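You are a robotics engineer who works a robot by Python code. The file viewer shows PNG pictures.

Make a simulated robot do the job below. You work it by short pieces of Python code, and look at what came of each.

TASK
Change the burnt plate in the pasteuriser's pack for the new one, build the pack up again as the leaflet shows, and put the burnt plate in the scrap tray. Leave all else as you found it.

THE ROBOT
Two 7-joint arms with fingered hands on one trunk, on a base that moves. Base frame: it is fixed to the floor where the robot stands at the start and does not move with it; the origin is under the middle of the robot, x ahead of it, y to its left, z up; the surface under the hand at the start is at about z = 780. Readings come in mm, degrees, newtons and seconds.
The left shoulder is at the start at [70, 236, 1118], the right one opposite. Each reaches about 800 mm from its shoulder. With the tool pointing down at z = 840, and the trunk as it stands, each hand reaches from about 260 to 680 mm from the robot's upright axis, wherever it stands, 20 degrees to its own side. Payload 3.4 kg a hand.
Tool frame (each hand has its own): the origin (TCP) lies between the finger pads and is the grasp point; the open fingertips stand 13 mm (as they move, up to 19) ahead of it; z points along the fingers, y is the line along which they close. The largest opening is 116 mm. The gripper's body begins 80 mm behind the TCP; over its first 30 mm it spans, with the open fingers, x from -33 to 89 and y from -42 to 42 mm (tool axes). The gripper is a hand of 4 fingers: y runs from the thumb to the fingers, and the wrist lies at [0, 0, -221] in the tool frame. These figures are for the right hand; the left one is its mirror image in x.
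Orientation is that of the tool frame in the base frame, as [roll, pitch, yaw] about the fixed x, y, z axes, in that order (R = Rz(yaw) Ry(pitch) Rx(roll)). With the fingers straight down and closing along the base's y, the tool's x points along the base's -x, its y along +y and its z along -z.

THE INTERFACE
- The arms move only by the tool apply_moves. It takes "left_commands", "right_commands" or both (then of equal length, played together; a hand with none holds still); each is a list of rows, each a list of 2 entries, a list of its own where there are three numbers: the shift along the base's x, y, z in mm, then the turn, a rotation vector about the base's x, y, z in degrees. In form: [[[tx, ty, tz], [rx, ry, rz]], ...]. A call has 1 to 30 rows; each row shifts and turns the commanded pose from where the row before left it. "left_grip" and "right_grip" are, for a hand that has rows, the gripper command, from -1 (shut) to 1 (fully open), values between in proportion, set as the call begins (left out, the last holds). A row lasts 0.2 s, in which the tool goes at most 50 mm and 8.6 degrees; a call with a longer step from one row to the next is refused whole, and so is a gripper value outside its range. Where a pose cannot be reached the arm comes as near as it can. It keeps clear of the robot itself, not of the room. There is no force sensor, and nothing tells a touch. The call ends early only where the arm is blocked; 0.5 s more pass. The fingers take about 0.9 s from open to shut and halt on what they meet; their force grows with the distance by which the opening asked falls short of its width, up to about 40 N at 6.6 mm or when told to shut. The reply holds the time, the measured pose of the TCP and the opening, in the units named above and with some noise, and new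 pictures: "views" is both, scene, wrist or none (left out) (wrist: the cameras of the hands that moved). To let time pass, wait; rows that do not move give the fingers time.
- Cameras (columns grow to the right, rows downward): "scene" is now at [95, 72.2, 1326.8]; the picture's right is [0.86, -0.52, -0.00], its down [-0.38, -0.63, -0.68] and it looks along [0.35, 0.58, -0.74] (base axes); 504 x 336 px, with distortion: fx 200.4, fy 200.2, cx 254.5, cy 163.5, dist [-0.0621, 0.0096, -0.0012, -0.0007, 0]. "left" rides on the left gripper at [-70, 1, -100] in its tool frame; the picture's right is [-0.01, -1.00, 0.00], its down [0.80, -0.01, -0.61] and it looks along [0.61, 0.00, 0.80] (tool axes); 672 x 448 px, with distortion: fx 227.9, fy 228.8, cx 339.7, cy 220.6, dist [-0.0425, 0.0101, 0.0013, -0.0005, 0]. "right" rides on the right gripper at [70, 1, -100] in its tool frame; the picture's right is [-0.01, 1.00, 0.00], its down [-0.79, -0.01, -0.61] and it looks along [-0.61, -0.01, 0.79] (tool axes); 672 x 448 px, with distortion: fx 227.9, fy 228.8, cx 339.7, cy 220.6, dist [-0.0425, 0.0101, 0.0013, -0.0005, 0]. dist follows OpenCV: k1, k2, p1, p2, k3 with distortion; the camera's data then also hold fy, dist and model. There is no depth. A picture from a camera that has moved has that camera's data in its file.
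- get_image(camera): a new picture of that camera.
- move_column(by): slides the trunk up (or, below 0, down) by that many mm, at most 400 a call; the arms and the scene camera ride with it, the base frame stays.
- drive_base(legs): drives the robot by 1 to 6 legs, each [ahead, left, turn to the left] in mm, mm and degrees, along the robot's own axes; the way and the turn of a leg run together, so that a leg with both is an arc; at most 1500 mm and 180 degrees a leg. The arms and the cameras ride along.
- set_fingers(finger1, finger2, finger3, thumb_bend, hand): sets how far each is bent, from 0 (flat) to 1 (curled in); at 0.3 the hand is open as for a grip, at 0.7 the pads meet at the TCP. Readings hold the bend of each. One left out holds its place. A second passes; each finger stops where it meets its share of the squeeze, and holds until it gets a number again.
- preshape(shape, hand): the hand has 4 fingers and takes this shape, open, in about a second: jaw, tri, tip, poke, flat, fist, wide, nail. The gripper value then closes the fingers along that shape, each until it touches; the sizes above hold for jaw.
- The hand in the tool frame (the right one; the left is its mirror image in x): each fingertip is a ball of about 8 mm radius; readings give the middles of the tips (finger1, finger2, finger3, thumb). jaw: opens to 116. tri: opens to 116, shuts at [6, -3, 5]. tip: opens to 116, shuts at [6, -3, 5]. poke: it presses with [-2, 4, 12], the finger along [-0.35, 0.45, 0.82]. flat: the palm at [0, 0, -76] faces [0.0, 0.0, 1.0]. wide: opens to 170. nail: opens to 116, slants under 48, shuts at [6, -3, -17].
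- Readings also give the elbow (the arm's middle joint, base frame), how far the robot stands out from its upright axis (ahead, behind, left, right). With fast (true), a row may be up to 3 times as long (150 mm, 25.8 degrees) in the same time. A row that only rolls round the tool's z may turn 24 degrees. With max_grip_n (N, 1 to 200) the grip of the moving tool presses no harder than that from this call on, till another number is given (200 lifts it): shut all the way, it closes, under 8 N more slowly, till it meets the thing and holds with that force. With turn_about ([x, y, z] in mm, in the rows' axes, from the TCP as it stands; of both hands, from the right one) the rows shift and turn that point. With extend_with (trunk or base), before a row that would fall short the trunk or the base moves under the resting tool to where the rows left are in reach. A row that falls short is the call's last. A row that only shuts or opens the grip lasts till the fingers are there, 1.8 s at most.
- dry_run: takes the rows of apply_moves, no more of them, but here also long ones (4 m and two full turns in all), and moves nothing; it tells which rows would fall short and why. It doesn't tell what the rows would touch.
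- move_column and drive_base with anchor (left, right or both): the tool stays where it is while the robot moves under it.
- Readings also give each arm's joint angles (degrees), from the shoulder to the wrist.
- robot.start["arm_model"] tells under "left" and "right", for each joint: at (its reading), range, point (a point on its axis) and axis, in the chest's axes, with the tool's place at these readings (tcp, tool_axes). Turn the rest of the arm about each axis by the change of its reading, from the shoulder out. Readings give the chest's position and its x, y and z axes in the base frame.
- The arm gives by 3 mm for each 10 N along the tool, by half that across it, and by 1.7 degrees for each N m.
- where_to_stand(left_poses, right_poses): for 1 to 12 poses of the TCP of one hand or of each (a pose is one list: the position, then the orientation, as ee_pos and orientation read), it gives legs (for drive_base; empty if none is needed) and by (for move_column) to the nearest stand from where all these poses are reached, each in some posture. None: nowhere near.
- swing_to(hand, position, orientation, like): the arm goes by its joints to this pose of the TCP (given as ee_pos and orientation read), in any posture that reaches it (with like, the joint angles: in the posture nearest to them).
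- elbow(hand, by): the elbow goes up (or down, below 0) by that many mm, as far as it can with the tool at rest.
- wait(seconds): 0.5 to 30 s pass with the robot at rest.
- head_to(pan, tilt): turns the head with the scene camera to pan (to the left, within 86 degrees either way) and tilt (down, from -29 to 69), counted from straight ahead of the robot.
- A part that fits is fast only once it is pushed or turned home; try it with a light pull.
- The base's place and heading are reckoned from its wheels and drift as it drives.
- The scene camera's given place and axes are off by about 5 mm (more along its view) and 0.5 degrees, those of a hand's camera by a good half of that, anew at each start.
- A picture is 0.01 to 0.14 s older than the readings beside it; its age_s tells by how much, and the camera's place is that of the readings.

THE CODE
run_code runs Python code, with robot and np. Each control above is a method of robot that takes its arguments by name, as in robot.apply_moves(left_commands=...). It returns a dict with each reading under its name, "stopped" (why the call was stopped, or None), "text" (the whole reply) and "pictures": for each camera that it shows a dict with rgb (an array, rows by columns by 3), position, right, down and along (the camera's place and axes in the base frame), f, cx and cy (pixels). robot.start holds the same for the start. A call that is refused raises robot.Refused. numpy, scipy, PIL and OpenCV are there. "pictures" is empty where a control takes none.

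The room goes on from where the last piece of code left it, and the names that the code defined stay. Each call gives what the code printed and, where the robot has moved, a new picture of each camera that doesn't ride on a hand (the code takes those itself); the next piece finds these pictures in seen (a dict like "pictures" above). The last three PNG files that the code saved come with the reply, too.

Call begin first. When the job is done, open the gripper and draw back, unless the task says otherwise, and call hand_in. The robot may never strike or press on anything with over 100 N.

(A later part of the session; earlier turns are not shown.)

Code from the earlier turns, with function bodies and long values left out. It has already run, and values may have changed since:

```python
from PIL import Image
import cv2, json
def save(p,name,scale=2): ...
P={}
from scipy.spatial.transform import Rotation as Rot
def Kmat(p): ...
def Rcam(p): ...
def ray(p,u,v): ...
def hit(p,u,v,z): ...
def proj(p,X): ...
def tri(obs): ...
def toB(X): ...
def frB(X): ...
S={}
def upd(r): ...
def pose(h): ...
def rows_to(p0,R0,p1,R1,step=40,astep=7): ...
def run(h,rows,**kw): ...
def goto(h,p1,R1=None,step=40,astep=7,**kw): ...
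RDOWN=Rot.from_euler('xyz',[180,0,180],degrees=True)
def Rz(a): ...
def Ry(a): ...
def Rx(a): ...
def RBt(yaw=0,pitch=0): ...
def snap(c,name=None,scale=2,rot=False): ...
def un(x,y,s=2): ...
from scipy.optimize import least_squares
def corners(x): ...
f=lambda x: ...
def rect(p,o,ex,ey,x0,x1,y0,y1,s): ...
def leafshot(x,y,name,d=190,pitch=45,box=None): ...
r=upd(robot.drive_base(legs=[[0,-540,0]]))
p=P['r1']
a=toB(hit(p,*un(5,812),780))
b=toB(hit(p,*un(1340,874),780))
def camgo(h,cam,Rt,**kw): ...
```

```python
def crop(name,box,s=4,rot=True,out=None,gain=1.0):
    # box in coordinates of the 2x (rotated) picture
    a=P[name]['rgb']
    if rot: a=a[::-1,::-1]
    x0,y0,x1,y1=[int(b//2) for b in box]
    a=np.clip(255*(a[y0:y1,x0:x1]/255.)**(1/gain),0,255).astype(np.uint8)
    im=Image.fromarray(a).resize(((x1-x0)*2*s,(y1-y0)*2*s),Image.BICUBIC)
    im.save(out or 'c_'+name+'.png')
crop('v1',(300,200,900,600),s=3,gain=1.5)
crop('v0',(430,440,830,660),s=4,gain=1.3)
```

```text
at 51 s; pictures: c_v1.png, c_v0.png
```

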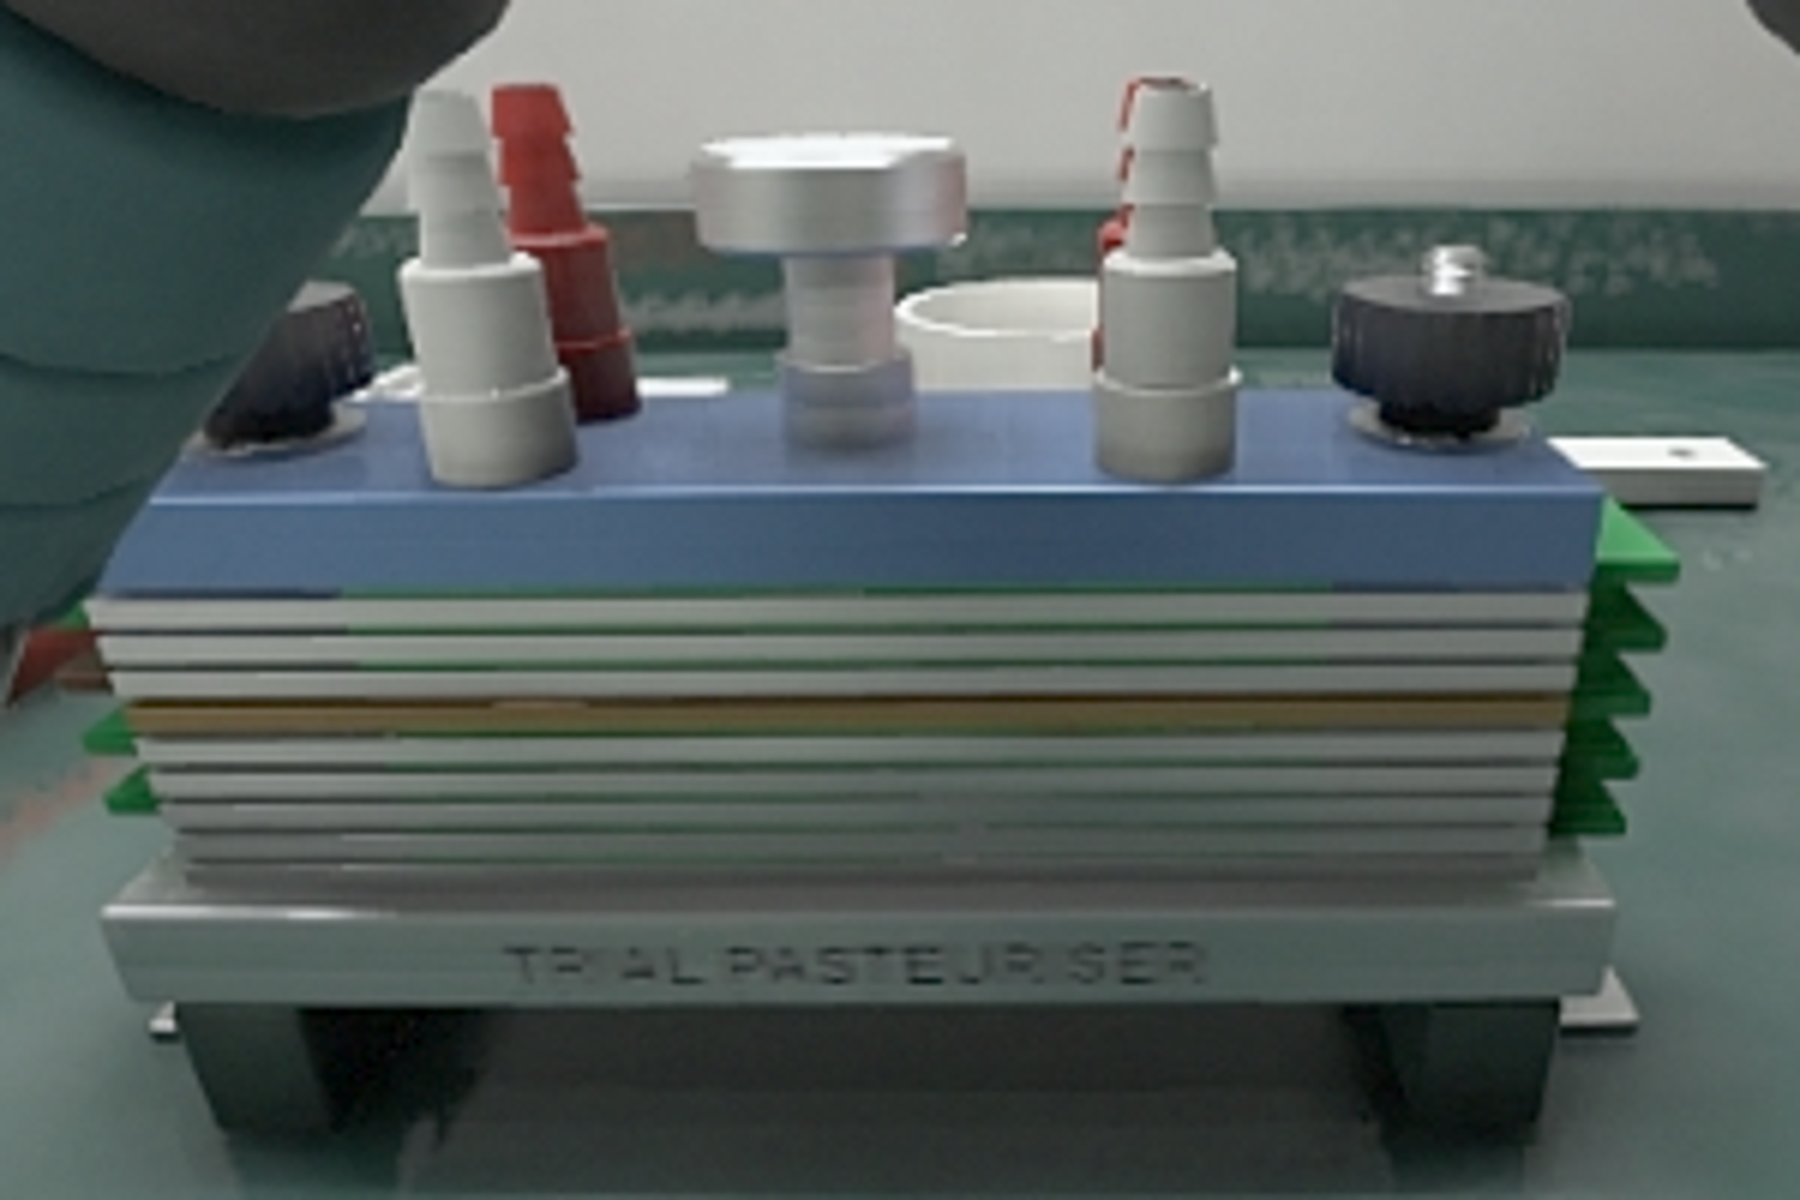

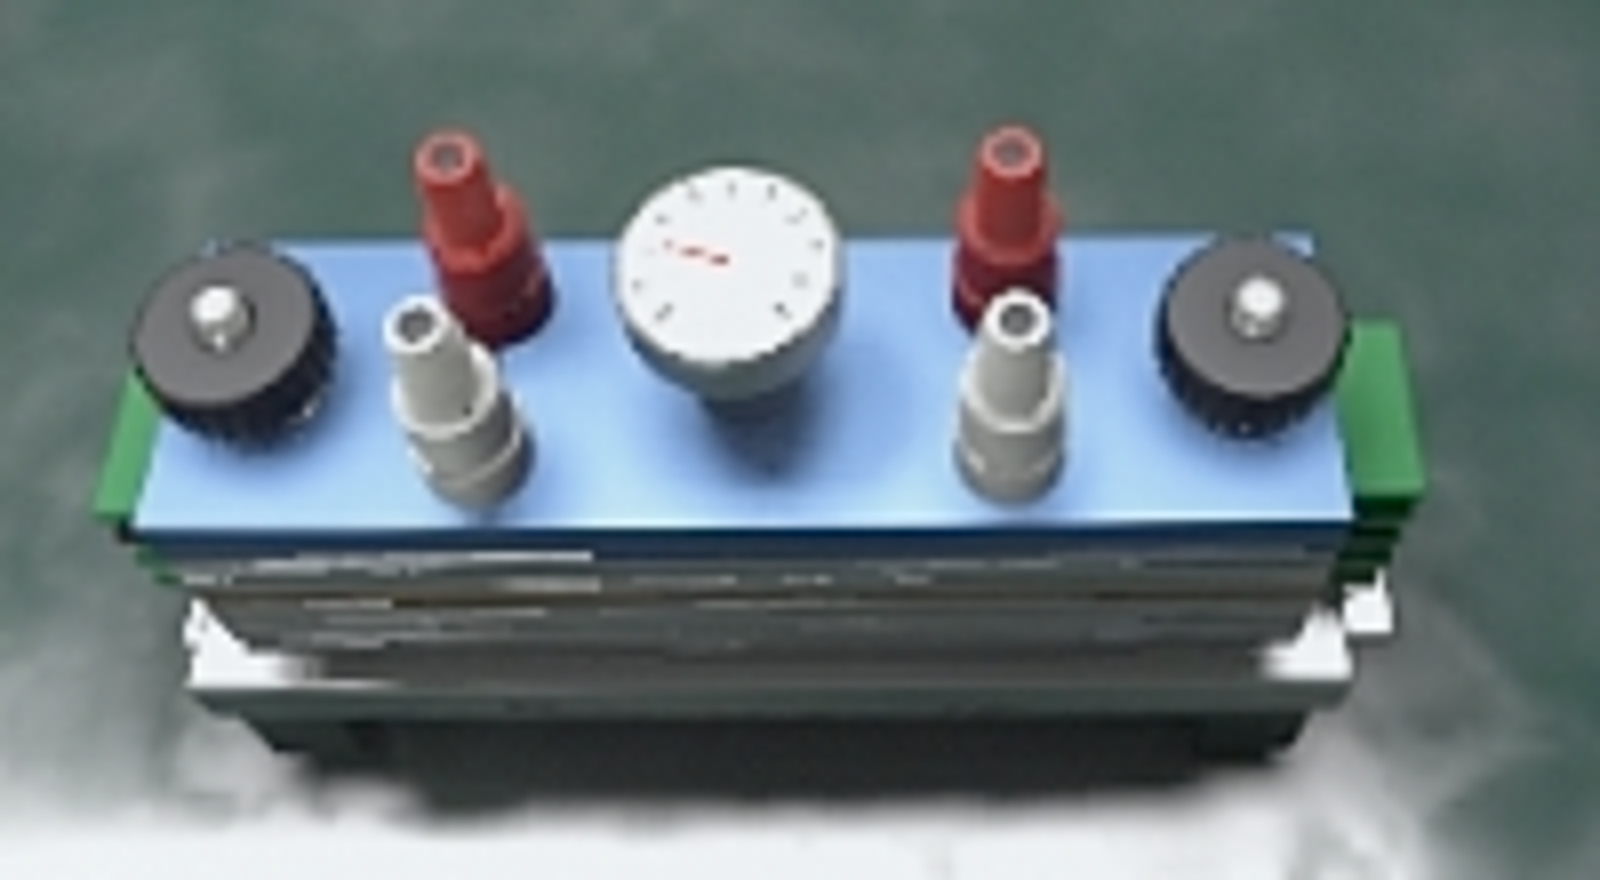

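```python
goto('right',frB([420,100,1000]),RBt(-2,0))
r=upd(robot.drive_base(legs=[[85,55,-2.2]]))
print(toB(S['robot x, y, heading']),S['robot x, y, heading'],S['stands out'])
upd(robot.preshape(shape='jaw',hand='right'))
snap('right','r2',2,rot=True)
print(S['right_joint angles'],S['right_elbow'])
```

```text
[126.1 274.3  20.9] [8.9, 301.8, 20.9] [421.0, 263.0, 574.0, 469.0]
[110.6, 44.8, -91.9, 119.2, 108.7, -93.5, -13.1] [410.0, 13.8, 1190.2]
at 55 s; pictures: scene, r2.png
```

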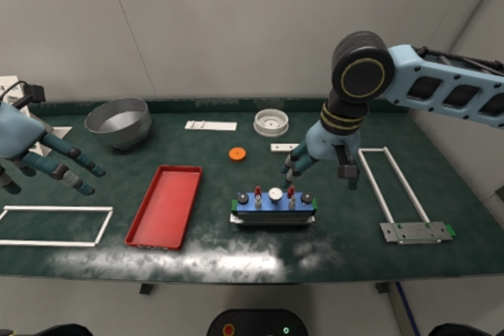

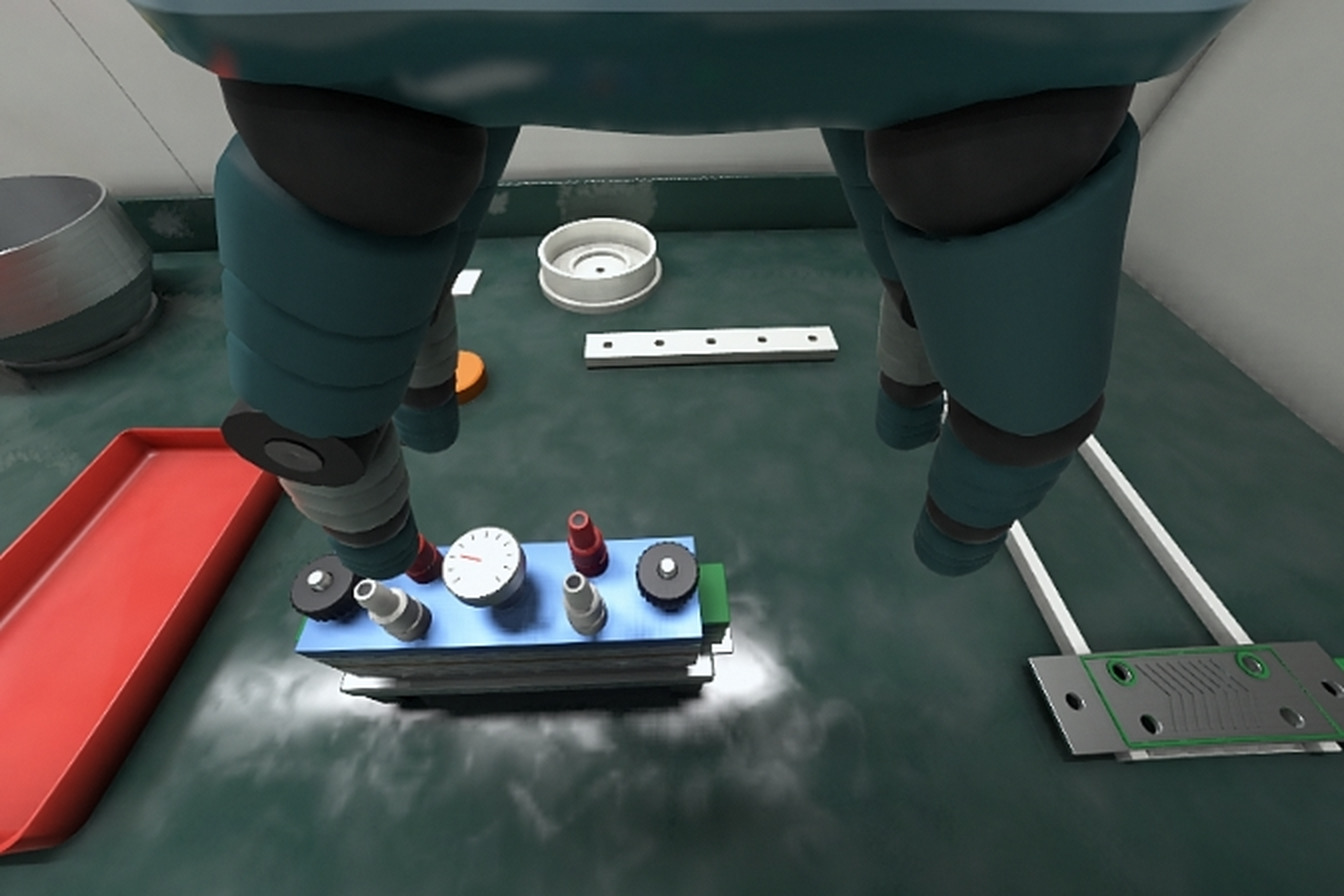

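```python
def uc(x,y,box,s):  # crop pixel -> raw pixel (rotated crop)
    x0,y0=box[0]//2,box[1]//2
    xr=x0+(x+0.5)/(2*s)-0.5; yr=y0+(y+0.5)/(2*s)-0.5
    return 671-xr,447-yr
b1=(300,200);b0=(430,440)
for n,a,b in [('whiteR',(1170,85),(1017,318)),('redL',(527,87),(446,155)),('rodR',(1453,250),(1260,298)),('coverFR',(1601,488),(1352,516)),('gauge',(830,150),(728,263)),('baseFR',(1612,903),(1351,676)),('baseFL',(104,912),(191,686))]:
    X,e=tri([(P['v1'],*uc(*a,b1,3)),(P['v0'],*uc(*b,b0,4))]);print(n,toB(X),e)
```

```text
whiteR [507.1 171.8 925.7] [array([-0.7,  0. ]), array([0.4, 0. ])]
redL [538.8 256.2 925.3] [array([-1.1, -0. ]), array([ 0.7, -0.2])]
rodR [520.1 132.2 905.5] [array([-0.4,  0. ]), array([0.3, 0. ])]
coverFR [494.4 117.7 880.5] [array([-0.2,  0. ]), array([0.1, 0. ])]
gauge [522.6 213.7 917.9] [array([-0.9,  0. ]), array([ 0.6, -0.1])]
baseFR [488.3 108.1 821.9] [array([-0.,  0.]), array([0.1, 0. ])]
baseFL [494.4 320.4 823.1] [array([-2.3,  0.5]), array([ 1.1, -0.6])]
at 55 s; pictures: none, as the robot has not moved
```

```python
p=P['r2']; ANG=20.9
RB=Rz(ANG).as_matrix()
def RBt(yaw=0,pitch=0): return Rz(ANG+yaw)*Ry(-pitch)*RDOWN
rodR=toB(hit(p,*un(667,566),905.5));rodL=toB(hit(p,*un(317,577),905.5));print(rodR,rodL,np.linalg.norm(rodR-rodL))
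print('robot',toB([8.9,301.8,0]),'tcp',toB(pose('right')[0]))
C0=(rodR+rodL)/2
def snap(c,name=None,scale=2,rot=False,sv=True):
    r=robot.get_image(camera=c); p=r['pictures'][c]
    if c+'_ee_pos' in r: p['tcp']=np.array(r[c+'_ee_pos']);p['ori']=np.array(r[c+'_orientation'])
    if name:
        P[name]=p
        if sv:
            im=Image.fromarray(p['rgb']); im=im.resize((im.width*scale,im.height*scale),Image.LANCZOS)
            if rot: im=im.rotate(180)
            im.save(name+'.png')
    return p
r=robot.get_image(camera='right');print(r.keys()); print(r['text'])
for i in range(5):
    q=robot.get_image(camera='right')['pictures']['right'];print(q['position'],np.round(q['along'],4).tolist())
for yaw in(-90,90):
    p0,R0=pose('right')
    print(robot.dry_run(right_commands=rows_to(p0,R0,frB([C0[0],C0[1],985]),RBt(yaw,0)))['text'])
```

```text
[511.7 151.6 905.5] [512.4 312.3 905.5] 160.71806748854053
robot [116.  278.8   0. ] tcp [ 496.9  154.2 1001.2]
dict_keys(['stopped', 'text', 'taken', 'pictures'])
taken
[ 342.5  298.4 1101.1] [0.5768, 0.1938, -0.7936]
[ 342.5  298.4 1101.1] [0.5768, 0.1938, -0.7936]
[ 342.5  298.4 1101.1] [0.5768, 0.1938, -0.7936]
[ 342.5  298.4 1101.1] [0.5768, 0.1938, -0.7936]
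[ 342.5  298.4 1101.1] [0.5768, 0.1938, -0.7936]
every row is in reach
right fingertips at the last pose, as now bent (base frame): [[450.0, 441.0, 980.0], [464.0, 406.0, 980.0], [339.0, 358.0, 980.0], [326.0, 394.0, 980.0]]
every row is in reach
right fingertips at the last pose, as now bent (base frame): [[338.0, 358.0, 979.0], [324.0, 394.0, 979.0], [449.0, 442.0, 979.0], [462.0, 406.0, 979.0]]
at 55 s; pictures: scene
```

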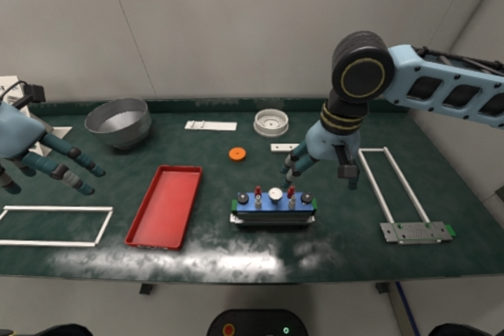

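```python
np.set_printoptions(precision=2,suppress=True)
for i in range(5):
    upd(robot.wait(seconds=0.5)); q=snap('right'); p0,R0=pose('right')
    print(p0,S['right_orientation'],R0.inv().apply(q['position']-p0),np.round(R0.inv().apply(q['along']),4).tolist())
def snapT(name,h='right',**kw):
    p=snap(h,name,**kw); p['tcp'],p['R']=pose(h); p['q']=S[h+'_joint angles']; return p
cal=[]
for i,(yaw,du,dv,z,pit) in enumerate([(0,0,0,985,0),(45,0,0,985,0),(90,0,0,985,0),(90,0,-50,965,0),(0,-40,0,965,0),(-45,0,0,985,0),(-90,0,0,985,0),(-90,0,50,965,0)]):
    goto('right',frB([C0[0]+du,C0[1]+dv,z]),RBt(yaw,pit))
    q=snapT(f'c{i}',sv=i in(2,4,7)); cal.append(f'c{i}'); p0,R0=pose('right')
    print(i,toB(p0),S['right_joint angles'],R0.inv().apply(q['position']-p0),np.round(R0.inv().apply(q['along']),4).tolist())
```

```text
[ 409.2  321.3 1001.2] [179.7, 0.1, -161.3] [  70.35    0.22 -100.02] [-0.6071, -0.0054, 0.7945]
[ 409.2  321.3 1001.2] [179.7, 0.1, -161.3] [  70.35    0.22 -100.02] [-0.6071, -0.0054, 0.7945]
[ 409.2  321.3 1001.2] [179.7, 0.1, -161.3] [  70.35    0.22 -100.02] [-0.6071, -0.0054, 0.7945]
[ 409.2  321.3 1001.2] [179.7, 0.1, -161.3] [  70.35    0.22 -100.02] [-0.6071, -0.0054, 0.7945]
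[ 409.2  321.3 1001.2] [179.7, 0.1, -161.3] [  70.44    0.25 -100.02] [-0.6071, -0.0054, 0.7945]
0 [511.45 230.41 983.1 ] [108.3, 28.1, -93.1, 108.6, 106.9, -90.3, -10.1] [ 69.82   0.15 -99.08] [-0.6073, -0.0057, 0.7945]
1 [512.18 234.3  986.3 ] [105.2, 28.1, -89.3, 108.1, 105.1, -93.0, -54.2] [  70.     -0.67 -101.03] [-0.6064, -0.0076, 0.7951]
2 [511.8  231.34 985.7 ] [101.5, 28.2, -86.1, 108.4, 102.6, -95.6, -98.8] [ 71.09  -0.26 -99.48] [-0.6074, -0.0051, 0.7943]
3 [511.07 182.6  962.9 ] [99.8, 38.7, -88.2, 115.3, 100.2, -93.6, -103.0] [ 70.73  -0.4  -98.92] [-0.6066, -0.0071, 0.795]
4 [471.67 232.75 967.  ] [106.3, 29.5, -92.2, 117.3, 105.2, -89.1, -2.7] [  67.76    0.13 -100.4 ] [-0.6063, -0.0071, 0.7952]
5 [512.78 231.93 983.5 ] [109.6, 28.3, -94.3, 108.5, 107.9, -89.1, 34.2] [  68.87    0.1  -101.08] [-0.6055, -0.0067, 0.7957]
6 [512.18 232.05 985.7 ] [114.1, 27.6, -99.0, 108.2, 111.2, -85.9, 78.1] [  69.05   -0.15 -100.3 ] [-0.6079, -0.0047, 0.7939]
7 [509.99 282.66 965.6 ] [111.3, 17.6, -99.1, 102.4, 109.1, -83.6, 82.2] [  67.98    1.76 -100.44] [-0.6069, -0.0058, 0.7948]
at 72 s; pictures: scene, c2.png, c4.png, c7.png
```

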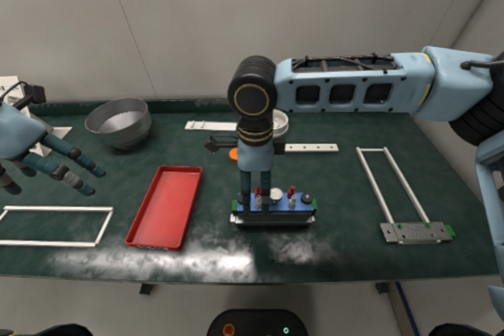

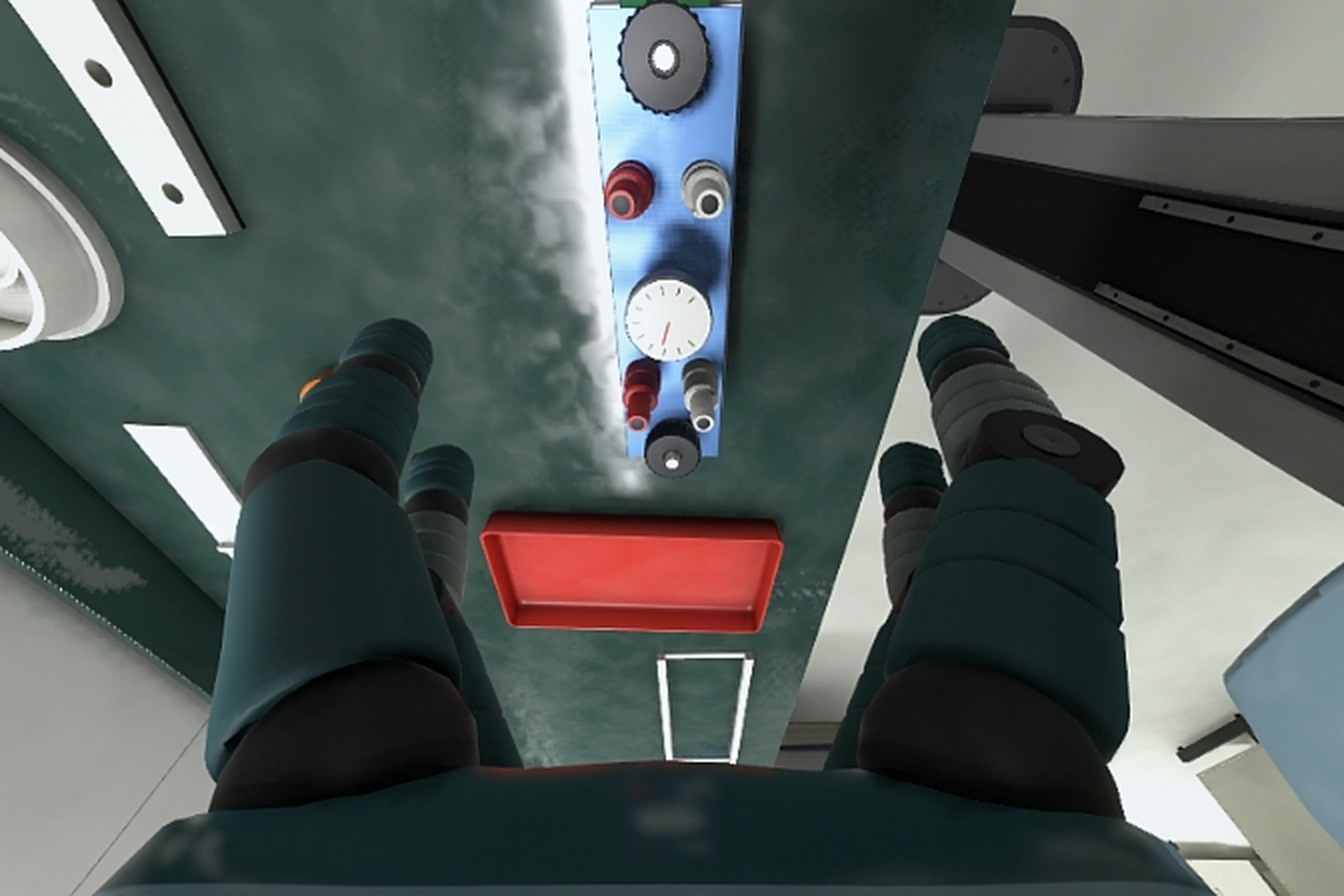

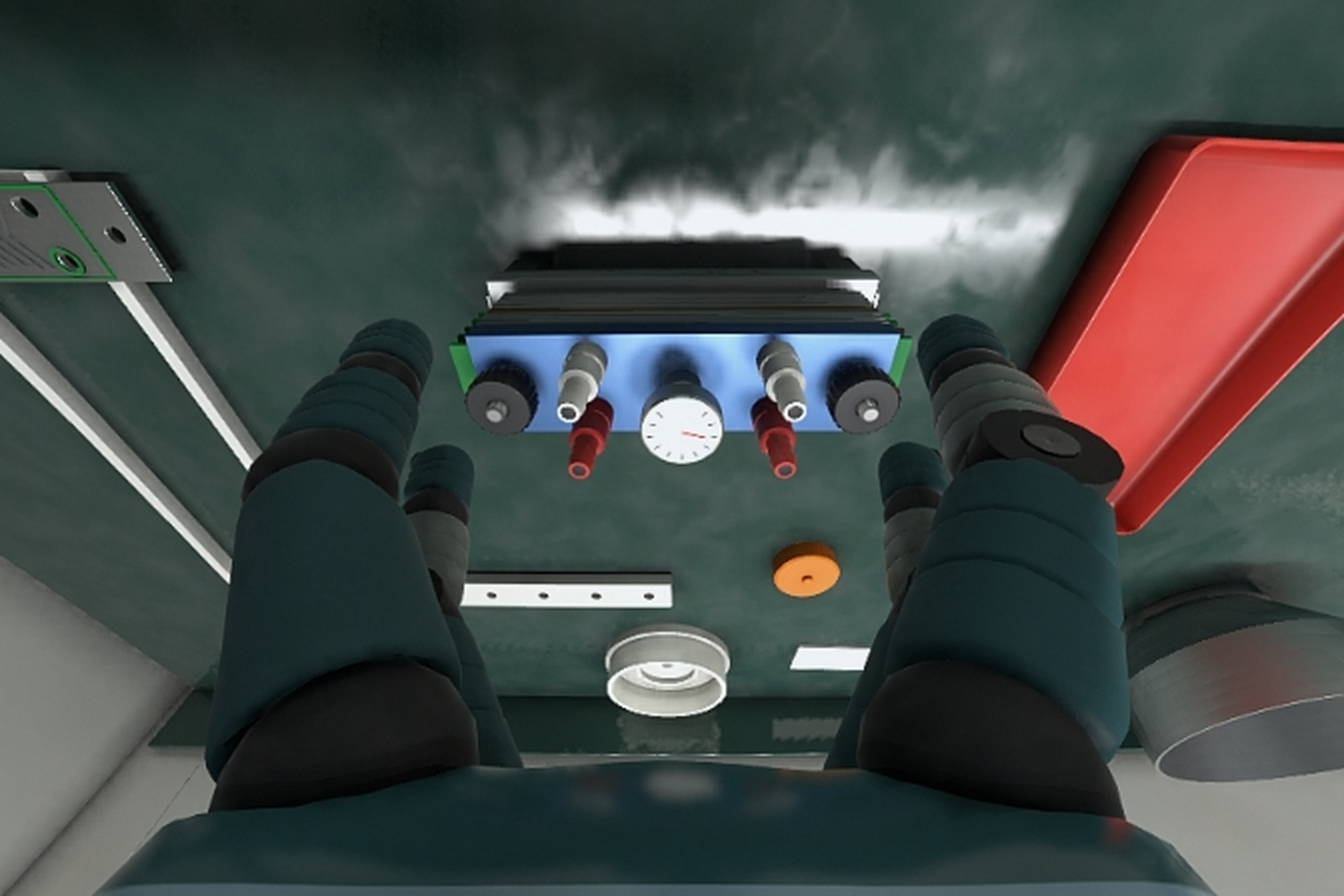

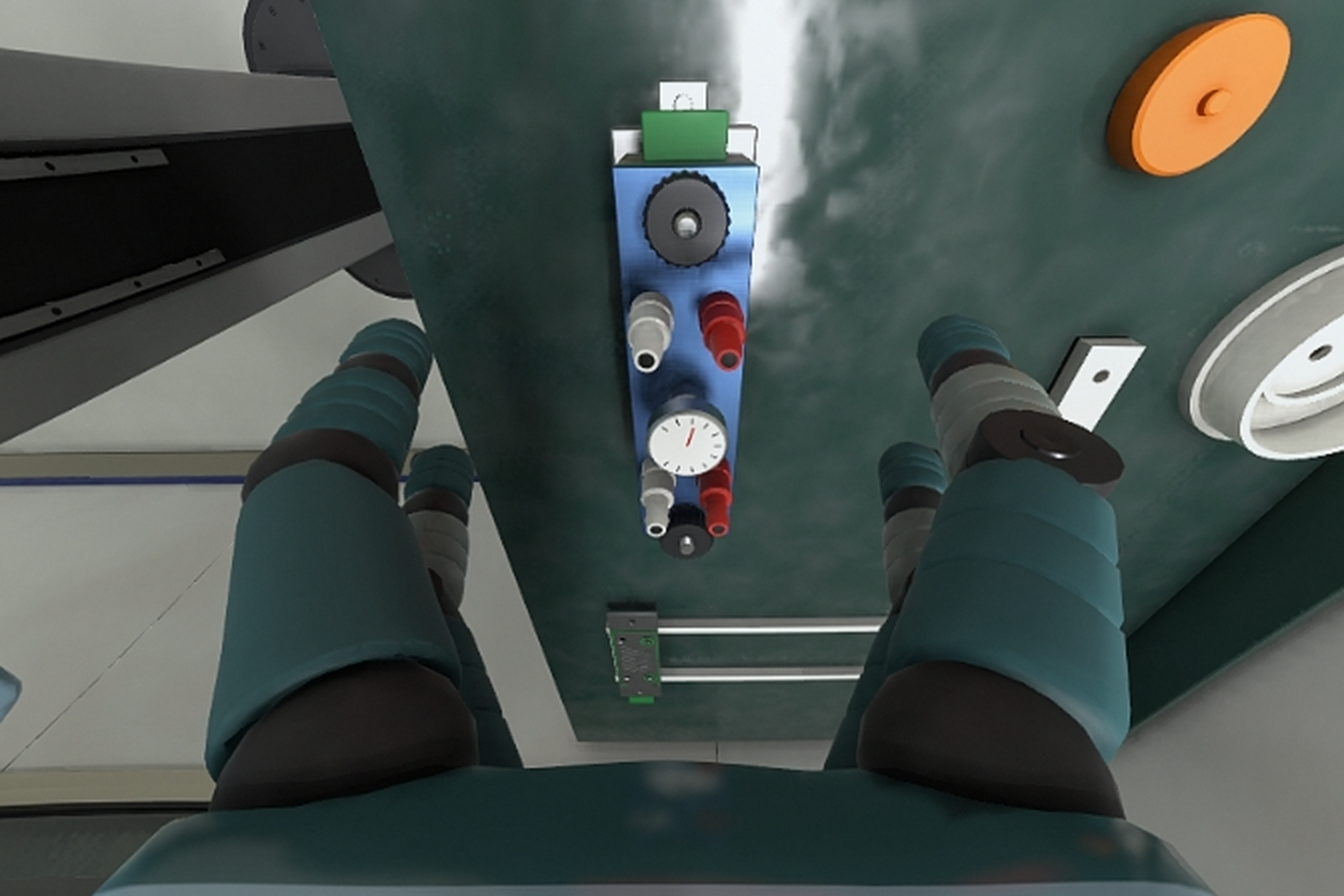

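```python
from scipy import ndimage as ndi
def h2(x,y): return ((x+0.5)/2-0.5,(y+0.5)/2-0.5)
F0={}
for n,obs in dict(wR=[('c2',708,204),('c4',567,412),('c7',656,528)],rR=[('c2',622,204),('c4',578,470),('c7',718,529)],wL=[('c2',704,423),('c4',795,411),('c7',646,360)],rL=[('c2',637,423),('c4',785,469),('c7',729,359)],
   s1=[('c2',172,192),('c4',649,596),('c7',1101,376)],s2=[('c2',98,72),('c4',596,596)],rodR=[('c2',664,57),('c4',492,412),('c7',686,546)],rodL=[('c2',671,463),('c4',870,414),('c7',687,227)]).items():
    X,e=tri([(P[c],*h2(x,y)) for c,x,y in obs]);F0[n]=X;print(n,toB(X),e)
def patch(p,X,r=8,s=8,n=(0,0,1)):
    ex=frB([0,-1,0]);ey=frB([-1,0,0])
    return rect(p,np.array(X,float),ex,ey,-r,r,-r,r,s)
rowsI=[]
for c in cal:
    rowsI.append(np.hstack([patch(P[c],F0[n],10,6) for n in F0]))
Image.fromarray(np.vstack(rowsI)).save('pp.png')
```

```text
wR [501.05 188.05 920.56] [array([ 2.9, -0.3]), array([ 0.5, -0.2]), array([2.2, 0.2])]
rR [529.75 187.89 921.43] [array([2.1, 0.1]), array([-0. , -0.3]), array([1.7, 0.3])]
wL [500.81 275.77 920.78] [array([1.7, 0.2]), array([ 0.1, -0.3]), array([2.4, 0.1])]
rL [530.28 275.62 920.49] [array([1.8, 0.1]), array([-0.1, -0.3]), array([2.5, 0.3])]
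s1 [806.3  196.31 795.07] [array([ 0.9, -0.1]), array([ 0.2, -0.5]), array([1.3, 0.7])]
s2 [802.98 143.   798.88] [array([ 0.1, -0.2]), array([0.1, 0.1])]
rodR [515.13 148.09 898.84] [array([ 2.8, -1.2]), array([ 1.2, -0.2]), array([1.6, 0.5])]
rodL [515.98 315.16 900.59] [array([ 1.8, -0.1]), array([ 0.2, -0.1]), array([3. , 0.2])]
at 72 s; pictures: pp.png
```

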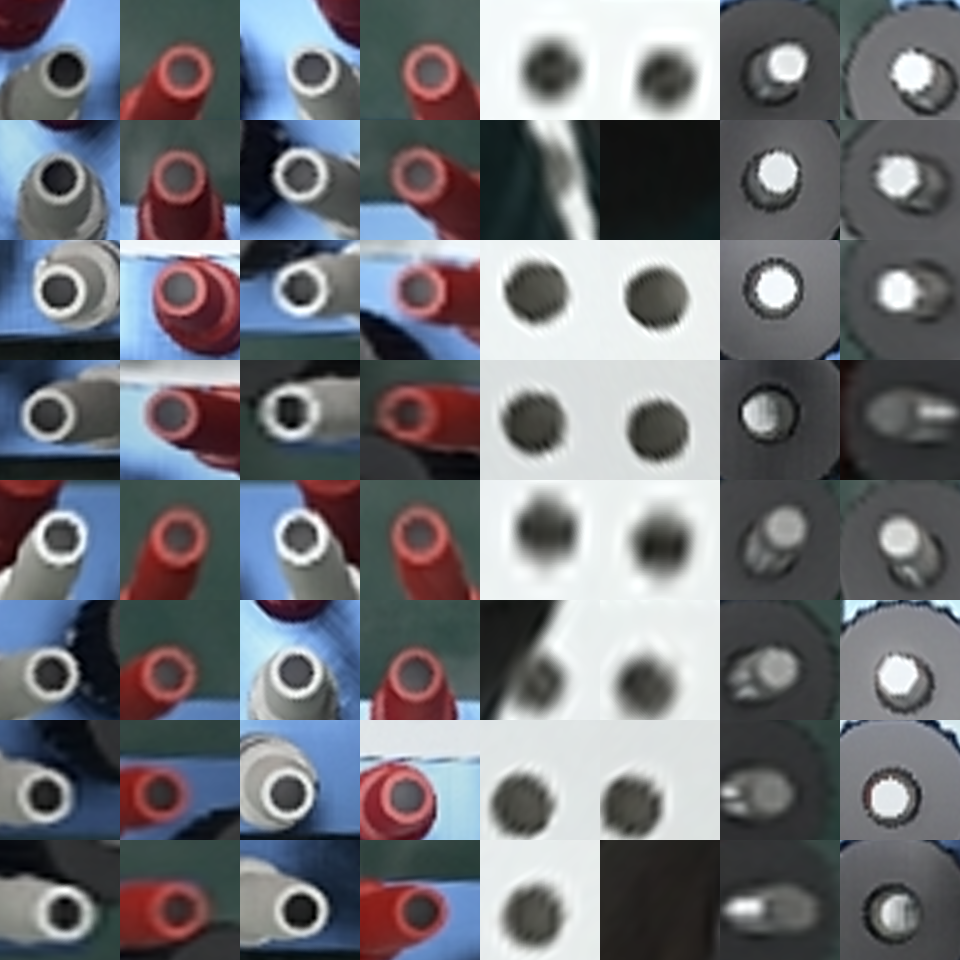

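```python
i0=len(cal)
for i,(yaw,du,dv,z,pit) in enumerate([(-90,0,30,985,-25),(-90,0,50,970,25),(0,-50,0,960,30),(0,0,0,1000,-25),(90,0,-50,970,25),(90,0,-20,990,-20)]):
    goto('right',frB([C0[0]+du,C0[1]+dv,z]),RBt(yaw,pit))
    q=snapT(f'c{i+i0}',sv=False); cal.append(f'c{i+i0}')
goto('right',frB([C0[0]-20,C0[1]-30,990]),RBt(0,0))
def findring(p,X,kind,r=10,s=6):
    a=patch(p,X,r,s).astype(np.float32)
    yy,xx=np.mgrid[-5*s:5*s+1,-5*s:5*s+1]/s; rr=np.hypot(xx,yy)
    if kind=='w': g=a.mean(2); T=((rr>2.8)&(rr<4.5)).astype(np.float32); M=rr<4.3
    elif kind=='r': g=a[...,0]; T=((rr>2.8)&(rr<4.5)).astype(np.float32); M=rr<4.3
    elif kind=='s':
        yy,xx=np.mgrid[-6*s:6*s+1,-6*s:6*s+1]/s; rr=np.hypot(xx,yy); g=a.mean(2);T=(rr>5).astype(np.float32);M=rr<6.01
    T=ndi.gaussian_filter(T,0.4*s)
    res=cv2.matchTemplate(g,T,cv2.TM_CCOEFF_NORMED,mask=M.astype(np.float32)); res=np.nan_to_num(res,posinf=0,neginf=0)
    iy,ix=np.unravel_index(res.argmax(),res.shape); h=(T.shape[0]-1)/2
    dx=(ix+h)/s-r; dy=(iy+h)/s-r
    Y=np.array(X)+dx*frB([0,-1,0])+dy*frB([-1,0,0])
    return proj(p,Y)[0],res.max()
OB=[]
for c in cal:
    for n in ['wR','rR','wL','rL','s1','s2']:
        X=F0[n].copy()
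        if n[0]=='s': X=X
        uv=proj(P[c],X)[0]
        if not(5<uv[0]<667 and 5<uv[1]<443): continue
        uv,sc=findring(P[c],X,n[0])
        if sc>0.8: OB.append((c,n,uv))
print(len(OB))
def corr(p,x):
    q=dict(p);Rc=Rcam(p); q['position']=p['position']+Rc@x[:3]; R2=Rc@Rot.from_rotvec(x[3:6],degrees=True).as_matrix()
    q['right'],q['down'],q['along']=R2.T; return q
names=['wR','rR','wL','rL','s1','s2']
def fB(x):
    Xs=dict(zip(names,x[6:].reshape(-1,3)))
    return np.concatenate([proj(corr(P[c],x),Xs[n])[0]-uv for c,n,uv in OB])
s=least_squares(fB,np.r_[np.zeros(6),np.ravel([F0[n] for n in names])],loss='soft_l1',f_scale=0.3)
print(s.x[:6],np.sqrt(np.mean(s.fun**2)));
for n,X in zip(names,s.x[6:].reshape(-1,3)):print(n,toB(X))
res=s.fun.reshape(-1,2)
for c in cal: print(c,[ (n,np.round(r,1).tolist()) for (cc,n,uv),r in zip(OB,res) if cc==c])
```

```text
73
[ 1.3  -0.66  6.8   0.14  0.07 -0.03] 0.6400741550290249
wR [500.88 190.64 919.52]
rR [528.96 190.54 919.72]
wL [500.89 275.11 919.83]
rL [529.03 275.11 919.98]
s1 [797.85 198.68 795.91]
s2 [797.05 146.56 796.91]
c0 [('wR', [0.9, -0.0]), ('rR', [0.9, 0.1]), ('wL', [1.7, 0.2]), ('rL', [1.4, 0.4]), ('s1', [0.7, -0.0]), ('s2', [0.6, 0.1])]
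c1 [('wR', [-0.3, -2.1]), ('rR', [-0.0, -1.9]), ('wL', [-0.0, -1.7]), ('rL', [0.1, -1.6])]
c2 [('wR', [0.8, 0.0]), ('rR', [1.1, -0.1]), ('wL', [0.6, -0.3]), ('rL', [0.8, -0.5]), ('s1', [0.6, -0.7]), ('s2', [0.2, -0.8])]
c3 [('wR', [-0.2, 0.1]), ('rR', [-0.4, 0.1]), ('wL', [0.0, 0.4]), ('rL', [0.1, 0.5]), ('s1', [-1.0, 0.1]), ('s2', [-1.7, 0.3])]
c4 [('wR', [-0.5, -0.9]), ('rR', [-0.6, -0.7]), ('wL', [-0.7, -0.7]), ('rL', [-0.6, -0.6]), ('s1', [0.2, -0.5]), ('s2', [0.1, -0.3])]
c5 [('wR', [-0.5, 0.2]), ('rR', [-0.6, 0.3]), ('wL', [-0.6, -0.1]), ('rL', [-0.2, 0.0]), ('s2', [-0.2, 0.1])]
c6 [('wR', [0.7, 0.0]), ('rR', [0.5, 0.0]), ('wL', [0.7, 0.2]), ('rL', [0.8, 0.4]), ('s1', [0.2, 0.3])]
c7 [('wR', [-0.1, -0.7]), ('rR', [-0.2, -0.4]), ('wL', [0.0, -0.1]), ('rL', [-0.1, -0.1]), ('s1', [-0.1, -0.0])]
c8 [('wR', [0.5, -1.0]), ('rR', [0.2, -1.1]), ('wL', [0.5, -0.1]), ('rL', [0.3, -0.2])]
c9 [('wR', [-0.1, -1.3]), ('rR', [-0.1, -1.1]), ('wL', [-0.3, -1.2]), ('rL', [-0.2, -1.0]), ('s1', [-0.4, -0.3])]
c10 [('wR', [-0.7, 0.5]), ('rR', [-0.7, 0.3]), ('wL', [-0.2, 0.8]), ('rL', [-0.2, 0.8])]
c11 [('wR', [-0.2, 0.2]), ('rR', [-0.4, 0.5]), ('wL', [0.1, 0.2]), ('rL', [0.2, 0.5]), ('s1', [0.1, 0.3]), ('s2', [0.1, 0.2])]
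c12 [('wR', [0.2, 1.0]), ('rR', [0.4, 0.9]), ('wL', [0.3, 0.7]), ('rL', [0.3, 0.7]), ('s1', [-0.4, 0.6])]
c13 [('wR', [-1.1, 0.8]), ('rR', [-0.9, 0.8]), ('wL', [-0.9, 0.2]), ('rL', [-0.9, -0.1]), ('s1', [0.4, -0.0]), ('s2', [0.3, 0.1])]
at 90 s; pictures: scene
```

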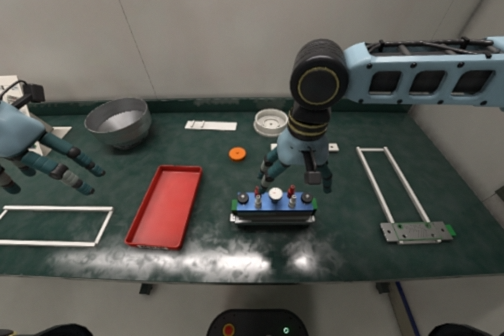

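```python
offs=np.array([P[c]['R'].inv().apply(P[c]['position']-P[c]['tcp']) for c in cal]);print(offs.mean(0),offs.std(0))
Rm=Rot.from_matrix([P[c]['R'].inv().as_matrix()@Rcam(P[c]) for c in cal]); RmM=Rm.mean(); print((RmM.inv()*Rm).as_rotvec(degrees=True).std(0))
OFFM=offs.mean(0)
def blend(p,w,wr):
    q=dict(p); Rc=Rot.from_matrix(Rcam(p)); Rt=p['R']*RmM
    Rb=Rc*Rot.from_rotvec((Rc.inv()*Rt).as_rotvec()*wr)
    q['position']=(1-w)*p['position']+w*(p['tcp']+p['R'].apply(OFFM))
    q['right'],q['down'],q['along']=Rb.as_matrix().T; return q
for w,wr,ff in[(0,0,0),(0,0,1),(0.5,0.5,0),(1,1,0),(0.5,0,0),(0,0.5,0),(0.5,0.5,1)]:
    PB={c:blend(P[c],w,wr) for c in cal}
    def fB(x):
        Xs=dict(zip(names,x[7:].reshape(-1,3)))
        Q={c:corr(PB[c],x) for c in cal}
        for c in cal: Q[c]['f']=227.9*(1+ff*x[6]/100);Q[c]['fy']=228.8*(1+ff*x[6]/100)
        return np.concatenate([proj(Q[c],Xs[n])[0]-uv for c,n,uv in OB])
    s=least_squares(fB,np.r_[np.zeros(7),np.ravel([F0[n] for n in names])])
    print(w,wr,ff,s.x[:7],np.sqrt(np.mean(s.fun**2)),toB(s.x[7:10]),toB(s.x[16:19]))
```

```text
[ 69.61   0.23 -99.99] [1.22 0.9  0.83]
[0.05 0.09 0.08]
0 0 0 [     1.64     -0.63      6.18      0.16     -0.04      0.08 -13511.31] 0.6213599759066144 [500.76 190.49 919.54] [529.17 275.22 919.9 ]
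0 0 1 [ 1.7  -0.81  5.    0.11 -0.06  0.13  0.74] 0.6170072735692543 [500.72 190.49 919.43] [529.21 275.22 919.81]
0.5 0.5 0 [     1.43     -0.74      5.71      0.16      0.11     -0.08 -18915.76] 0.5741907783723995 [500.53 190.91 919.46] [528.77 276.   919.73]
1 1 0 [    1.22    -0.84     5.11     0.16     0.27    -0.24 24320.34] 0.7497398634298583 [500.3  191.3  919.37] [528.39 276.8  919.54]
0.5 0 0 [     1.54     -0.68      5.51      0.18      0.08     -0.04 -18915.76] 0.5648791452932743 [500.51 190.88 919.4 ] [528.87 276.04 919.64]
0 0.5 0 [   1.54   -0.68    6.37    0.14   -0.01    0.04 2702.29] 0.6473423105017136 [500.78 190.51 919.6 ] [529.07 275.17 919.99]
0.5 0.5 1 [ 1.51 -1.03  3.89  0.09  0.08 -0.    1.14] 0.5629566477360144 [500.48 190.91 919.3 ] [528.84 276.   919.59]
at 90 s; pictures: none, as the robot has not moved
```

```python
XC=np.array([1.55,-0.68,5.6,0.17,0.05,-0.02])
def cc(p): return corr(blend(p,0.4,0.0),XC)
Q={c:cc(P[c]) for c in cal}
F={n:tri([(Q[c],*uv) for c,nn,uv in OB if nn==n])[0] for n in names}
for n in F: print(n,toB(F[n]))
CP=(F['wR']+F['rR']+F['wL']+F['rL'])/4; d=(F['wL']+F['rL']-F['wR']-F['rR']); print(toB(CP),np.degrees(np.arctan2(-d[0],d[1])))
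ANG=np.degrees(np.arctan2(-d[0],d[1])); RB=Rz(ANG).as_matrix(); O=np.array([CP[0],CP[1],0])
# pack frame: origin under the pack's centre, u away from robot, v to the left
def toW(X): return RB.T@(np.array(X,float)-O)
def frW(X): return RB@np.array(X,float)+O
def top(p,z,u0,u1,v0,v1,s=6,grid=10,gain=1.0):
    a=rect(p,frW([0,0,z]),frB([0,-1,0]),frB([-1,0,0]),-v1,-v0,-u1,-u0,s)
    a=np.clip(255*(a/255.)**(1/gain),0,255).astype(np.uint8).copy()
    if grid:
        for v in np.arange(np.ceil(v0/grid)*grid,v1,grid):
            x=int(round((v1-v)*s)); cv2.line(a,(x,0),(x,8),(255,255,0),1)
            if v%(2*grid)==0: cv2.putText(a,str(int(v)),(x-12,22),0,0.45,(255,255,0),1)
        for u in np.arange(np.ceil(u0/grid)*grid,u1,grid):
            y=int(round((u1-u)*s)); cv2.line(a,(0,y),(8,y),(255,255,0),1);cv2.putText(a,str(int(u)),(10,y+5),0,0.45,(255,255,0),1)
    return a
def front(p,u,v0,v1,z0,z1,s=6,grid=10,gain=1.0):
    a=rect(p,frW([u,0,0]),frB([0,-1,0]),np.array([0,0,-1.]),-v1,-v0,-z1,-z0,s)
    a=np.clip(255*(a/255.)**(1/gain),0,255).astype(np.uint8).copy()
    if grid:
        for v in np.arange(np.ceil(v0/grid)*grid,v1,grid):
            x=int(round((v1-v)*s)); cv2.line(a,(x,0),(x,8),(255,255,0),1)
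            if v%(2*grid)==0: cv2.putText(a,str(int(v)),(x-12,22),0,0.45,(255,255,0),1)
        for z in np.arange(np.ceil(z0/grid)*grid,z1,grid):
            y=int(round((z1-z)*s)); cv2.line(a,(0,y),(8,y),(255,255,0),1);cv2.putText(a,str(int(z)),(10,y+5),0,0.45,(255,255,0),1)
    return a
def sv(a,name='o.png'): Image.fromarray(a).save(name)
sv(np.vstack([top(Q[c],875,-40,40,-125,125,6) for c in('c0','c3','c7')]),'t1.png')
goto('right',frW([-80,0,990]),RBt(0,10))
camgo('right',frW([-175,0,915]),RBt(0,25)); print(toW(pose('right')[0]))
Q['f0']=cc(snapT('f0',rot=True))
sv(np.vstack([front(Q['f0'],-26.5,-125,125,810,890,6,gain=1.4),front(Q['f0'],0,-125,125,860,930,6,gain=1.4)]),'t2.png')
```

```text
wR [500.51 190.76 919.53]
rR [528.81 190.68 919.66]
wL [500.58 275.89 919.52]
rL [528.95 275.89 919.62]
s1 [799.8  198.7  794.82]
s2 [799.32 146.07 795.28]
[514.71 233.3  919.58] 20.83162943319423
[-69.    -3.57 852.7 ]
at 92 s; pictures: scene, t1.png, f0.png, t2.png
```

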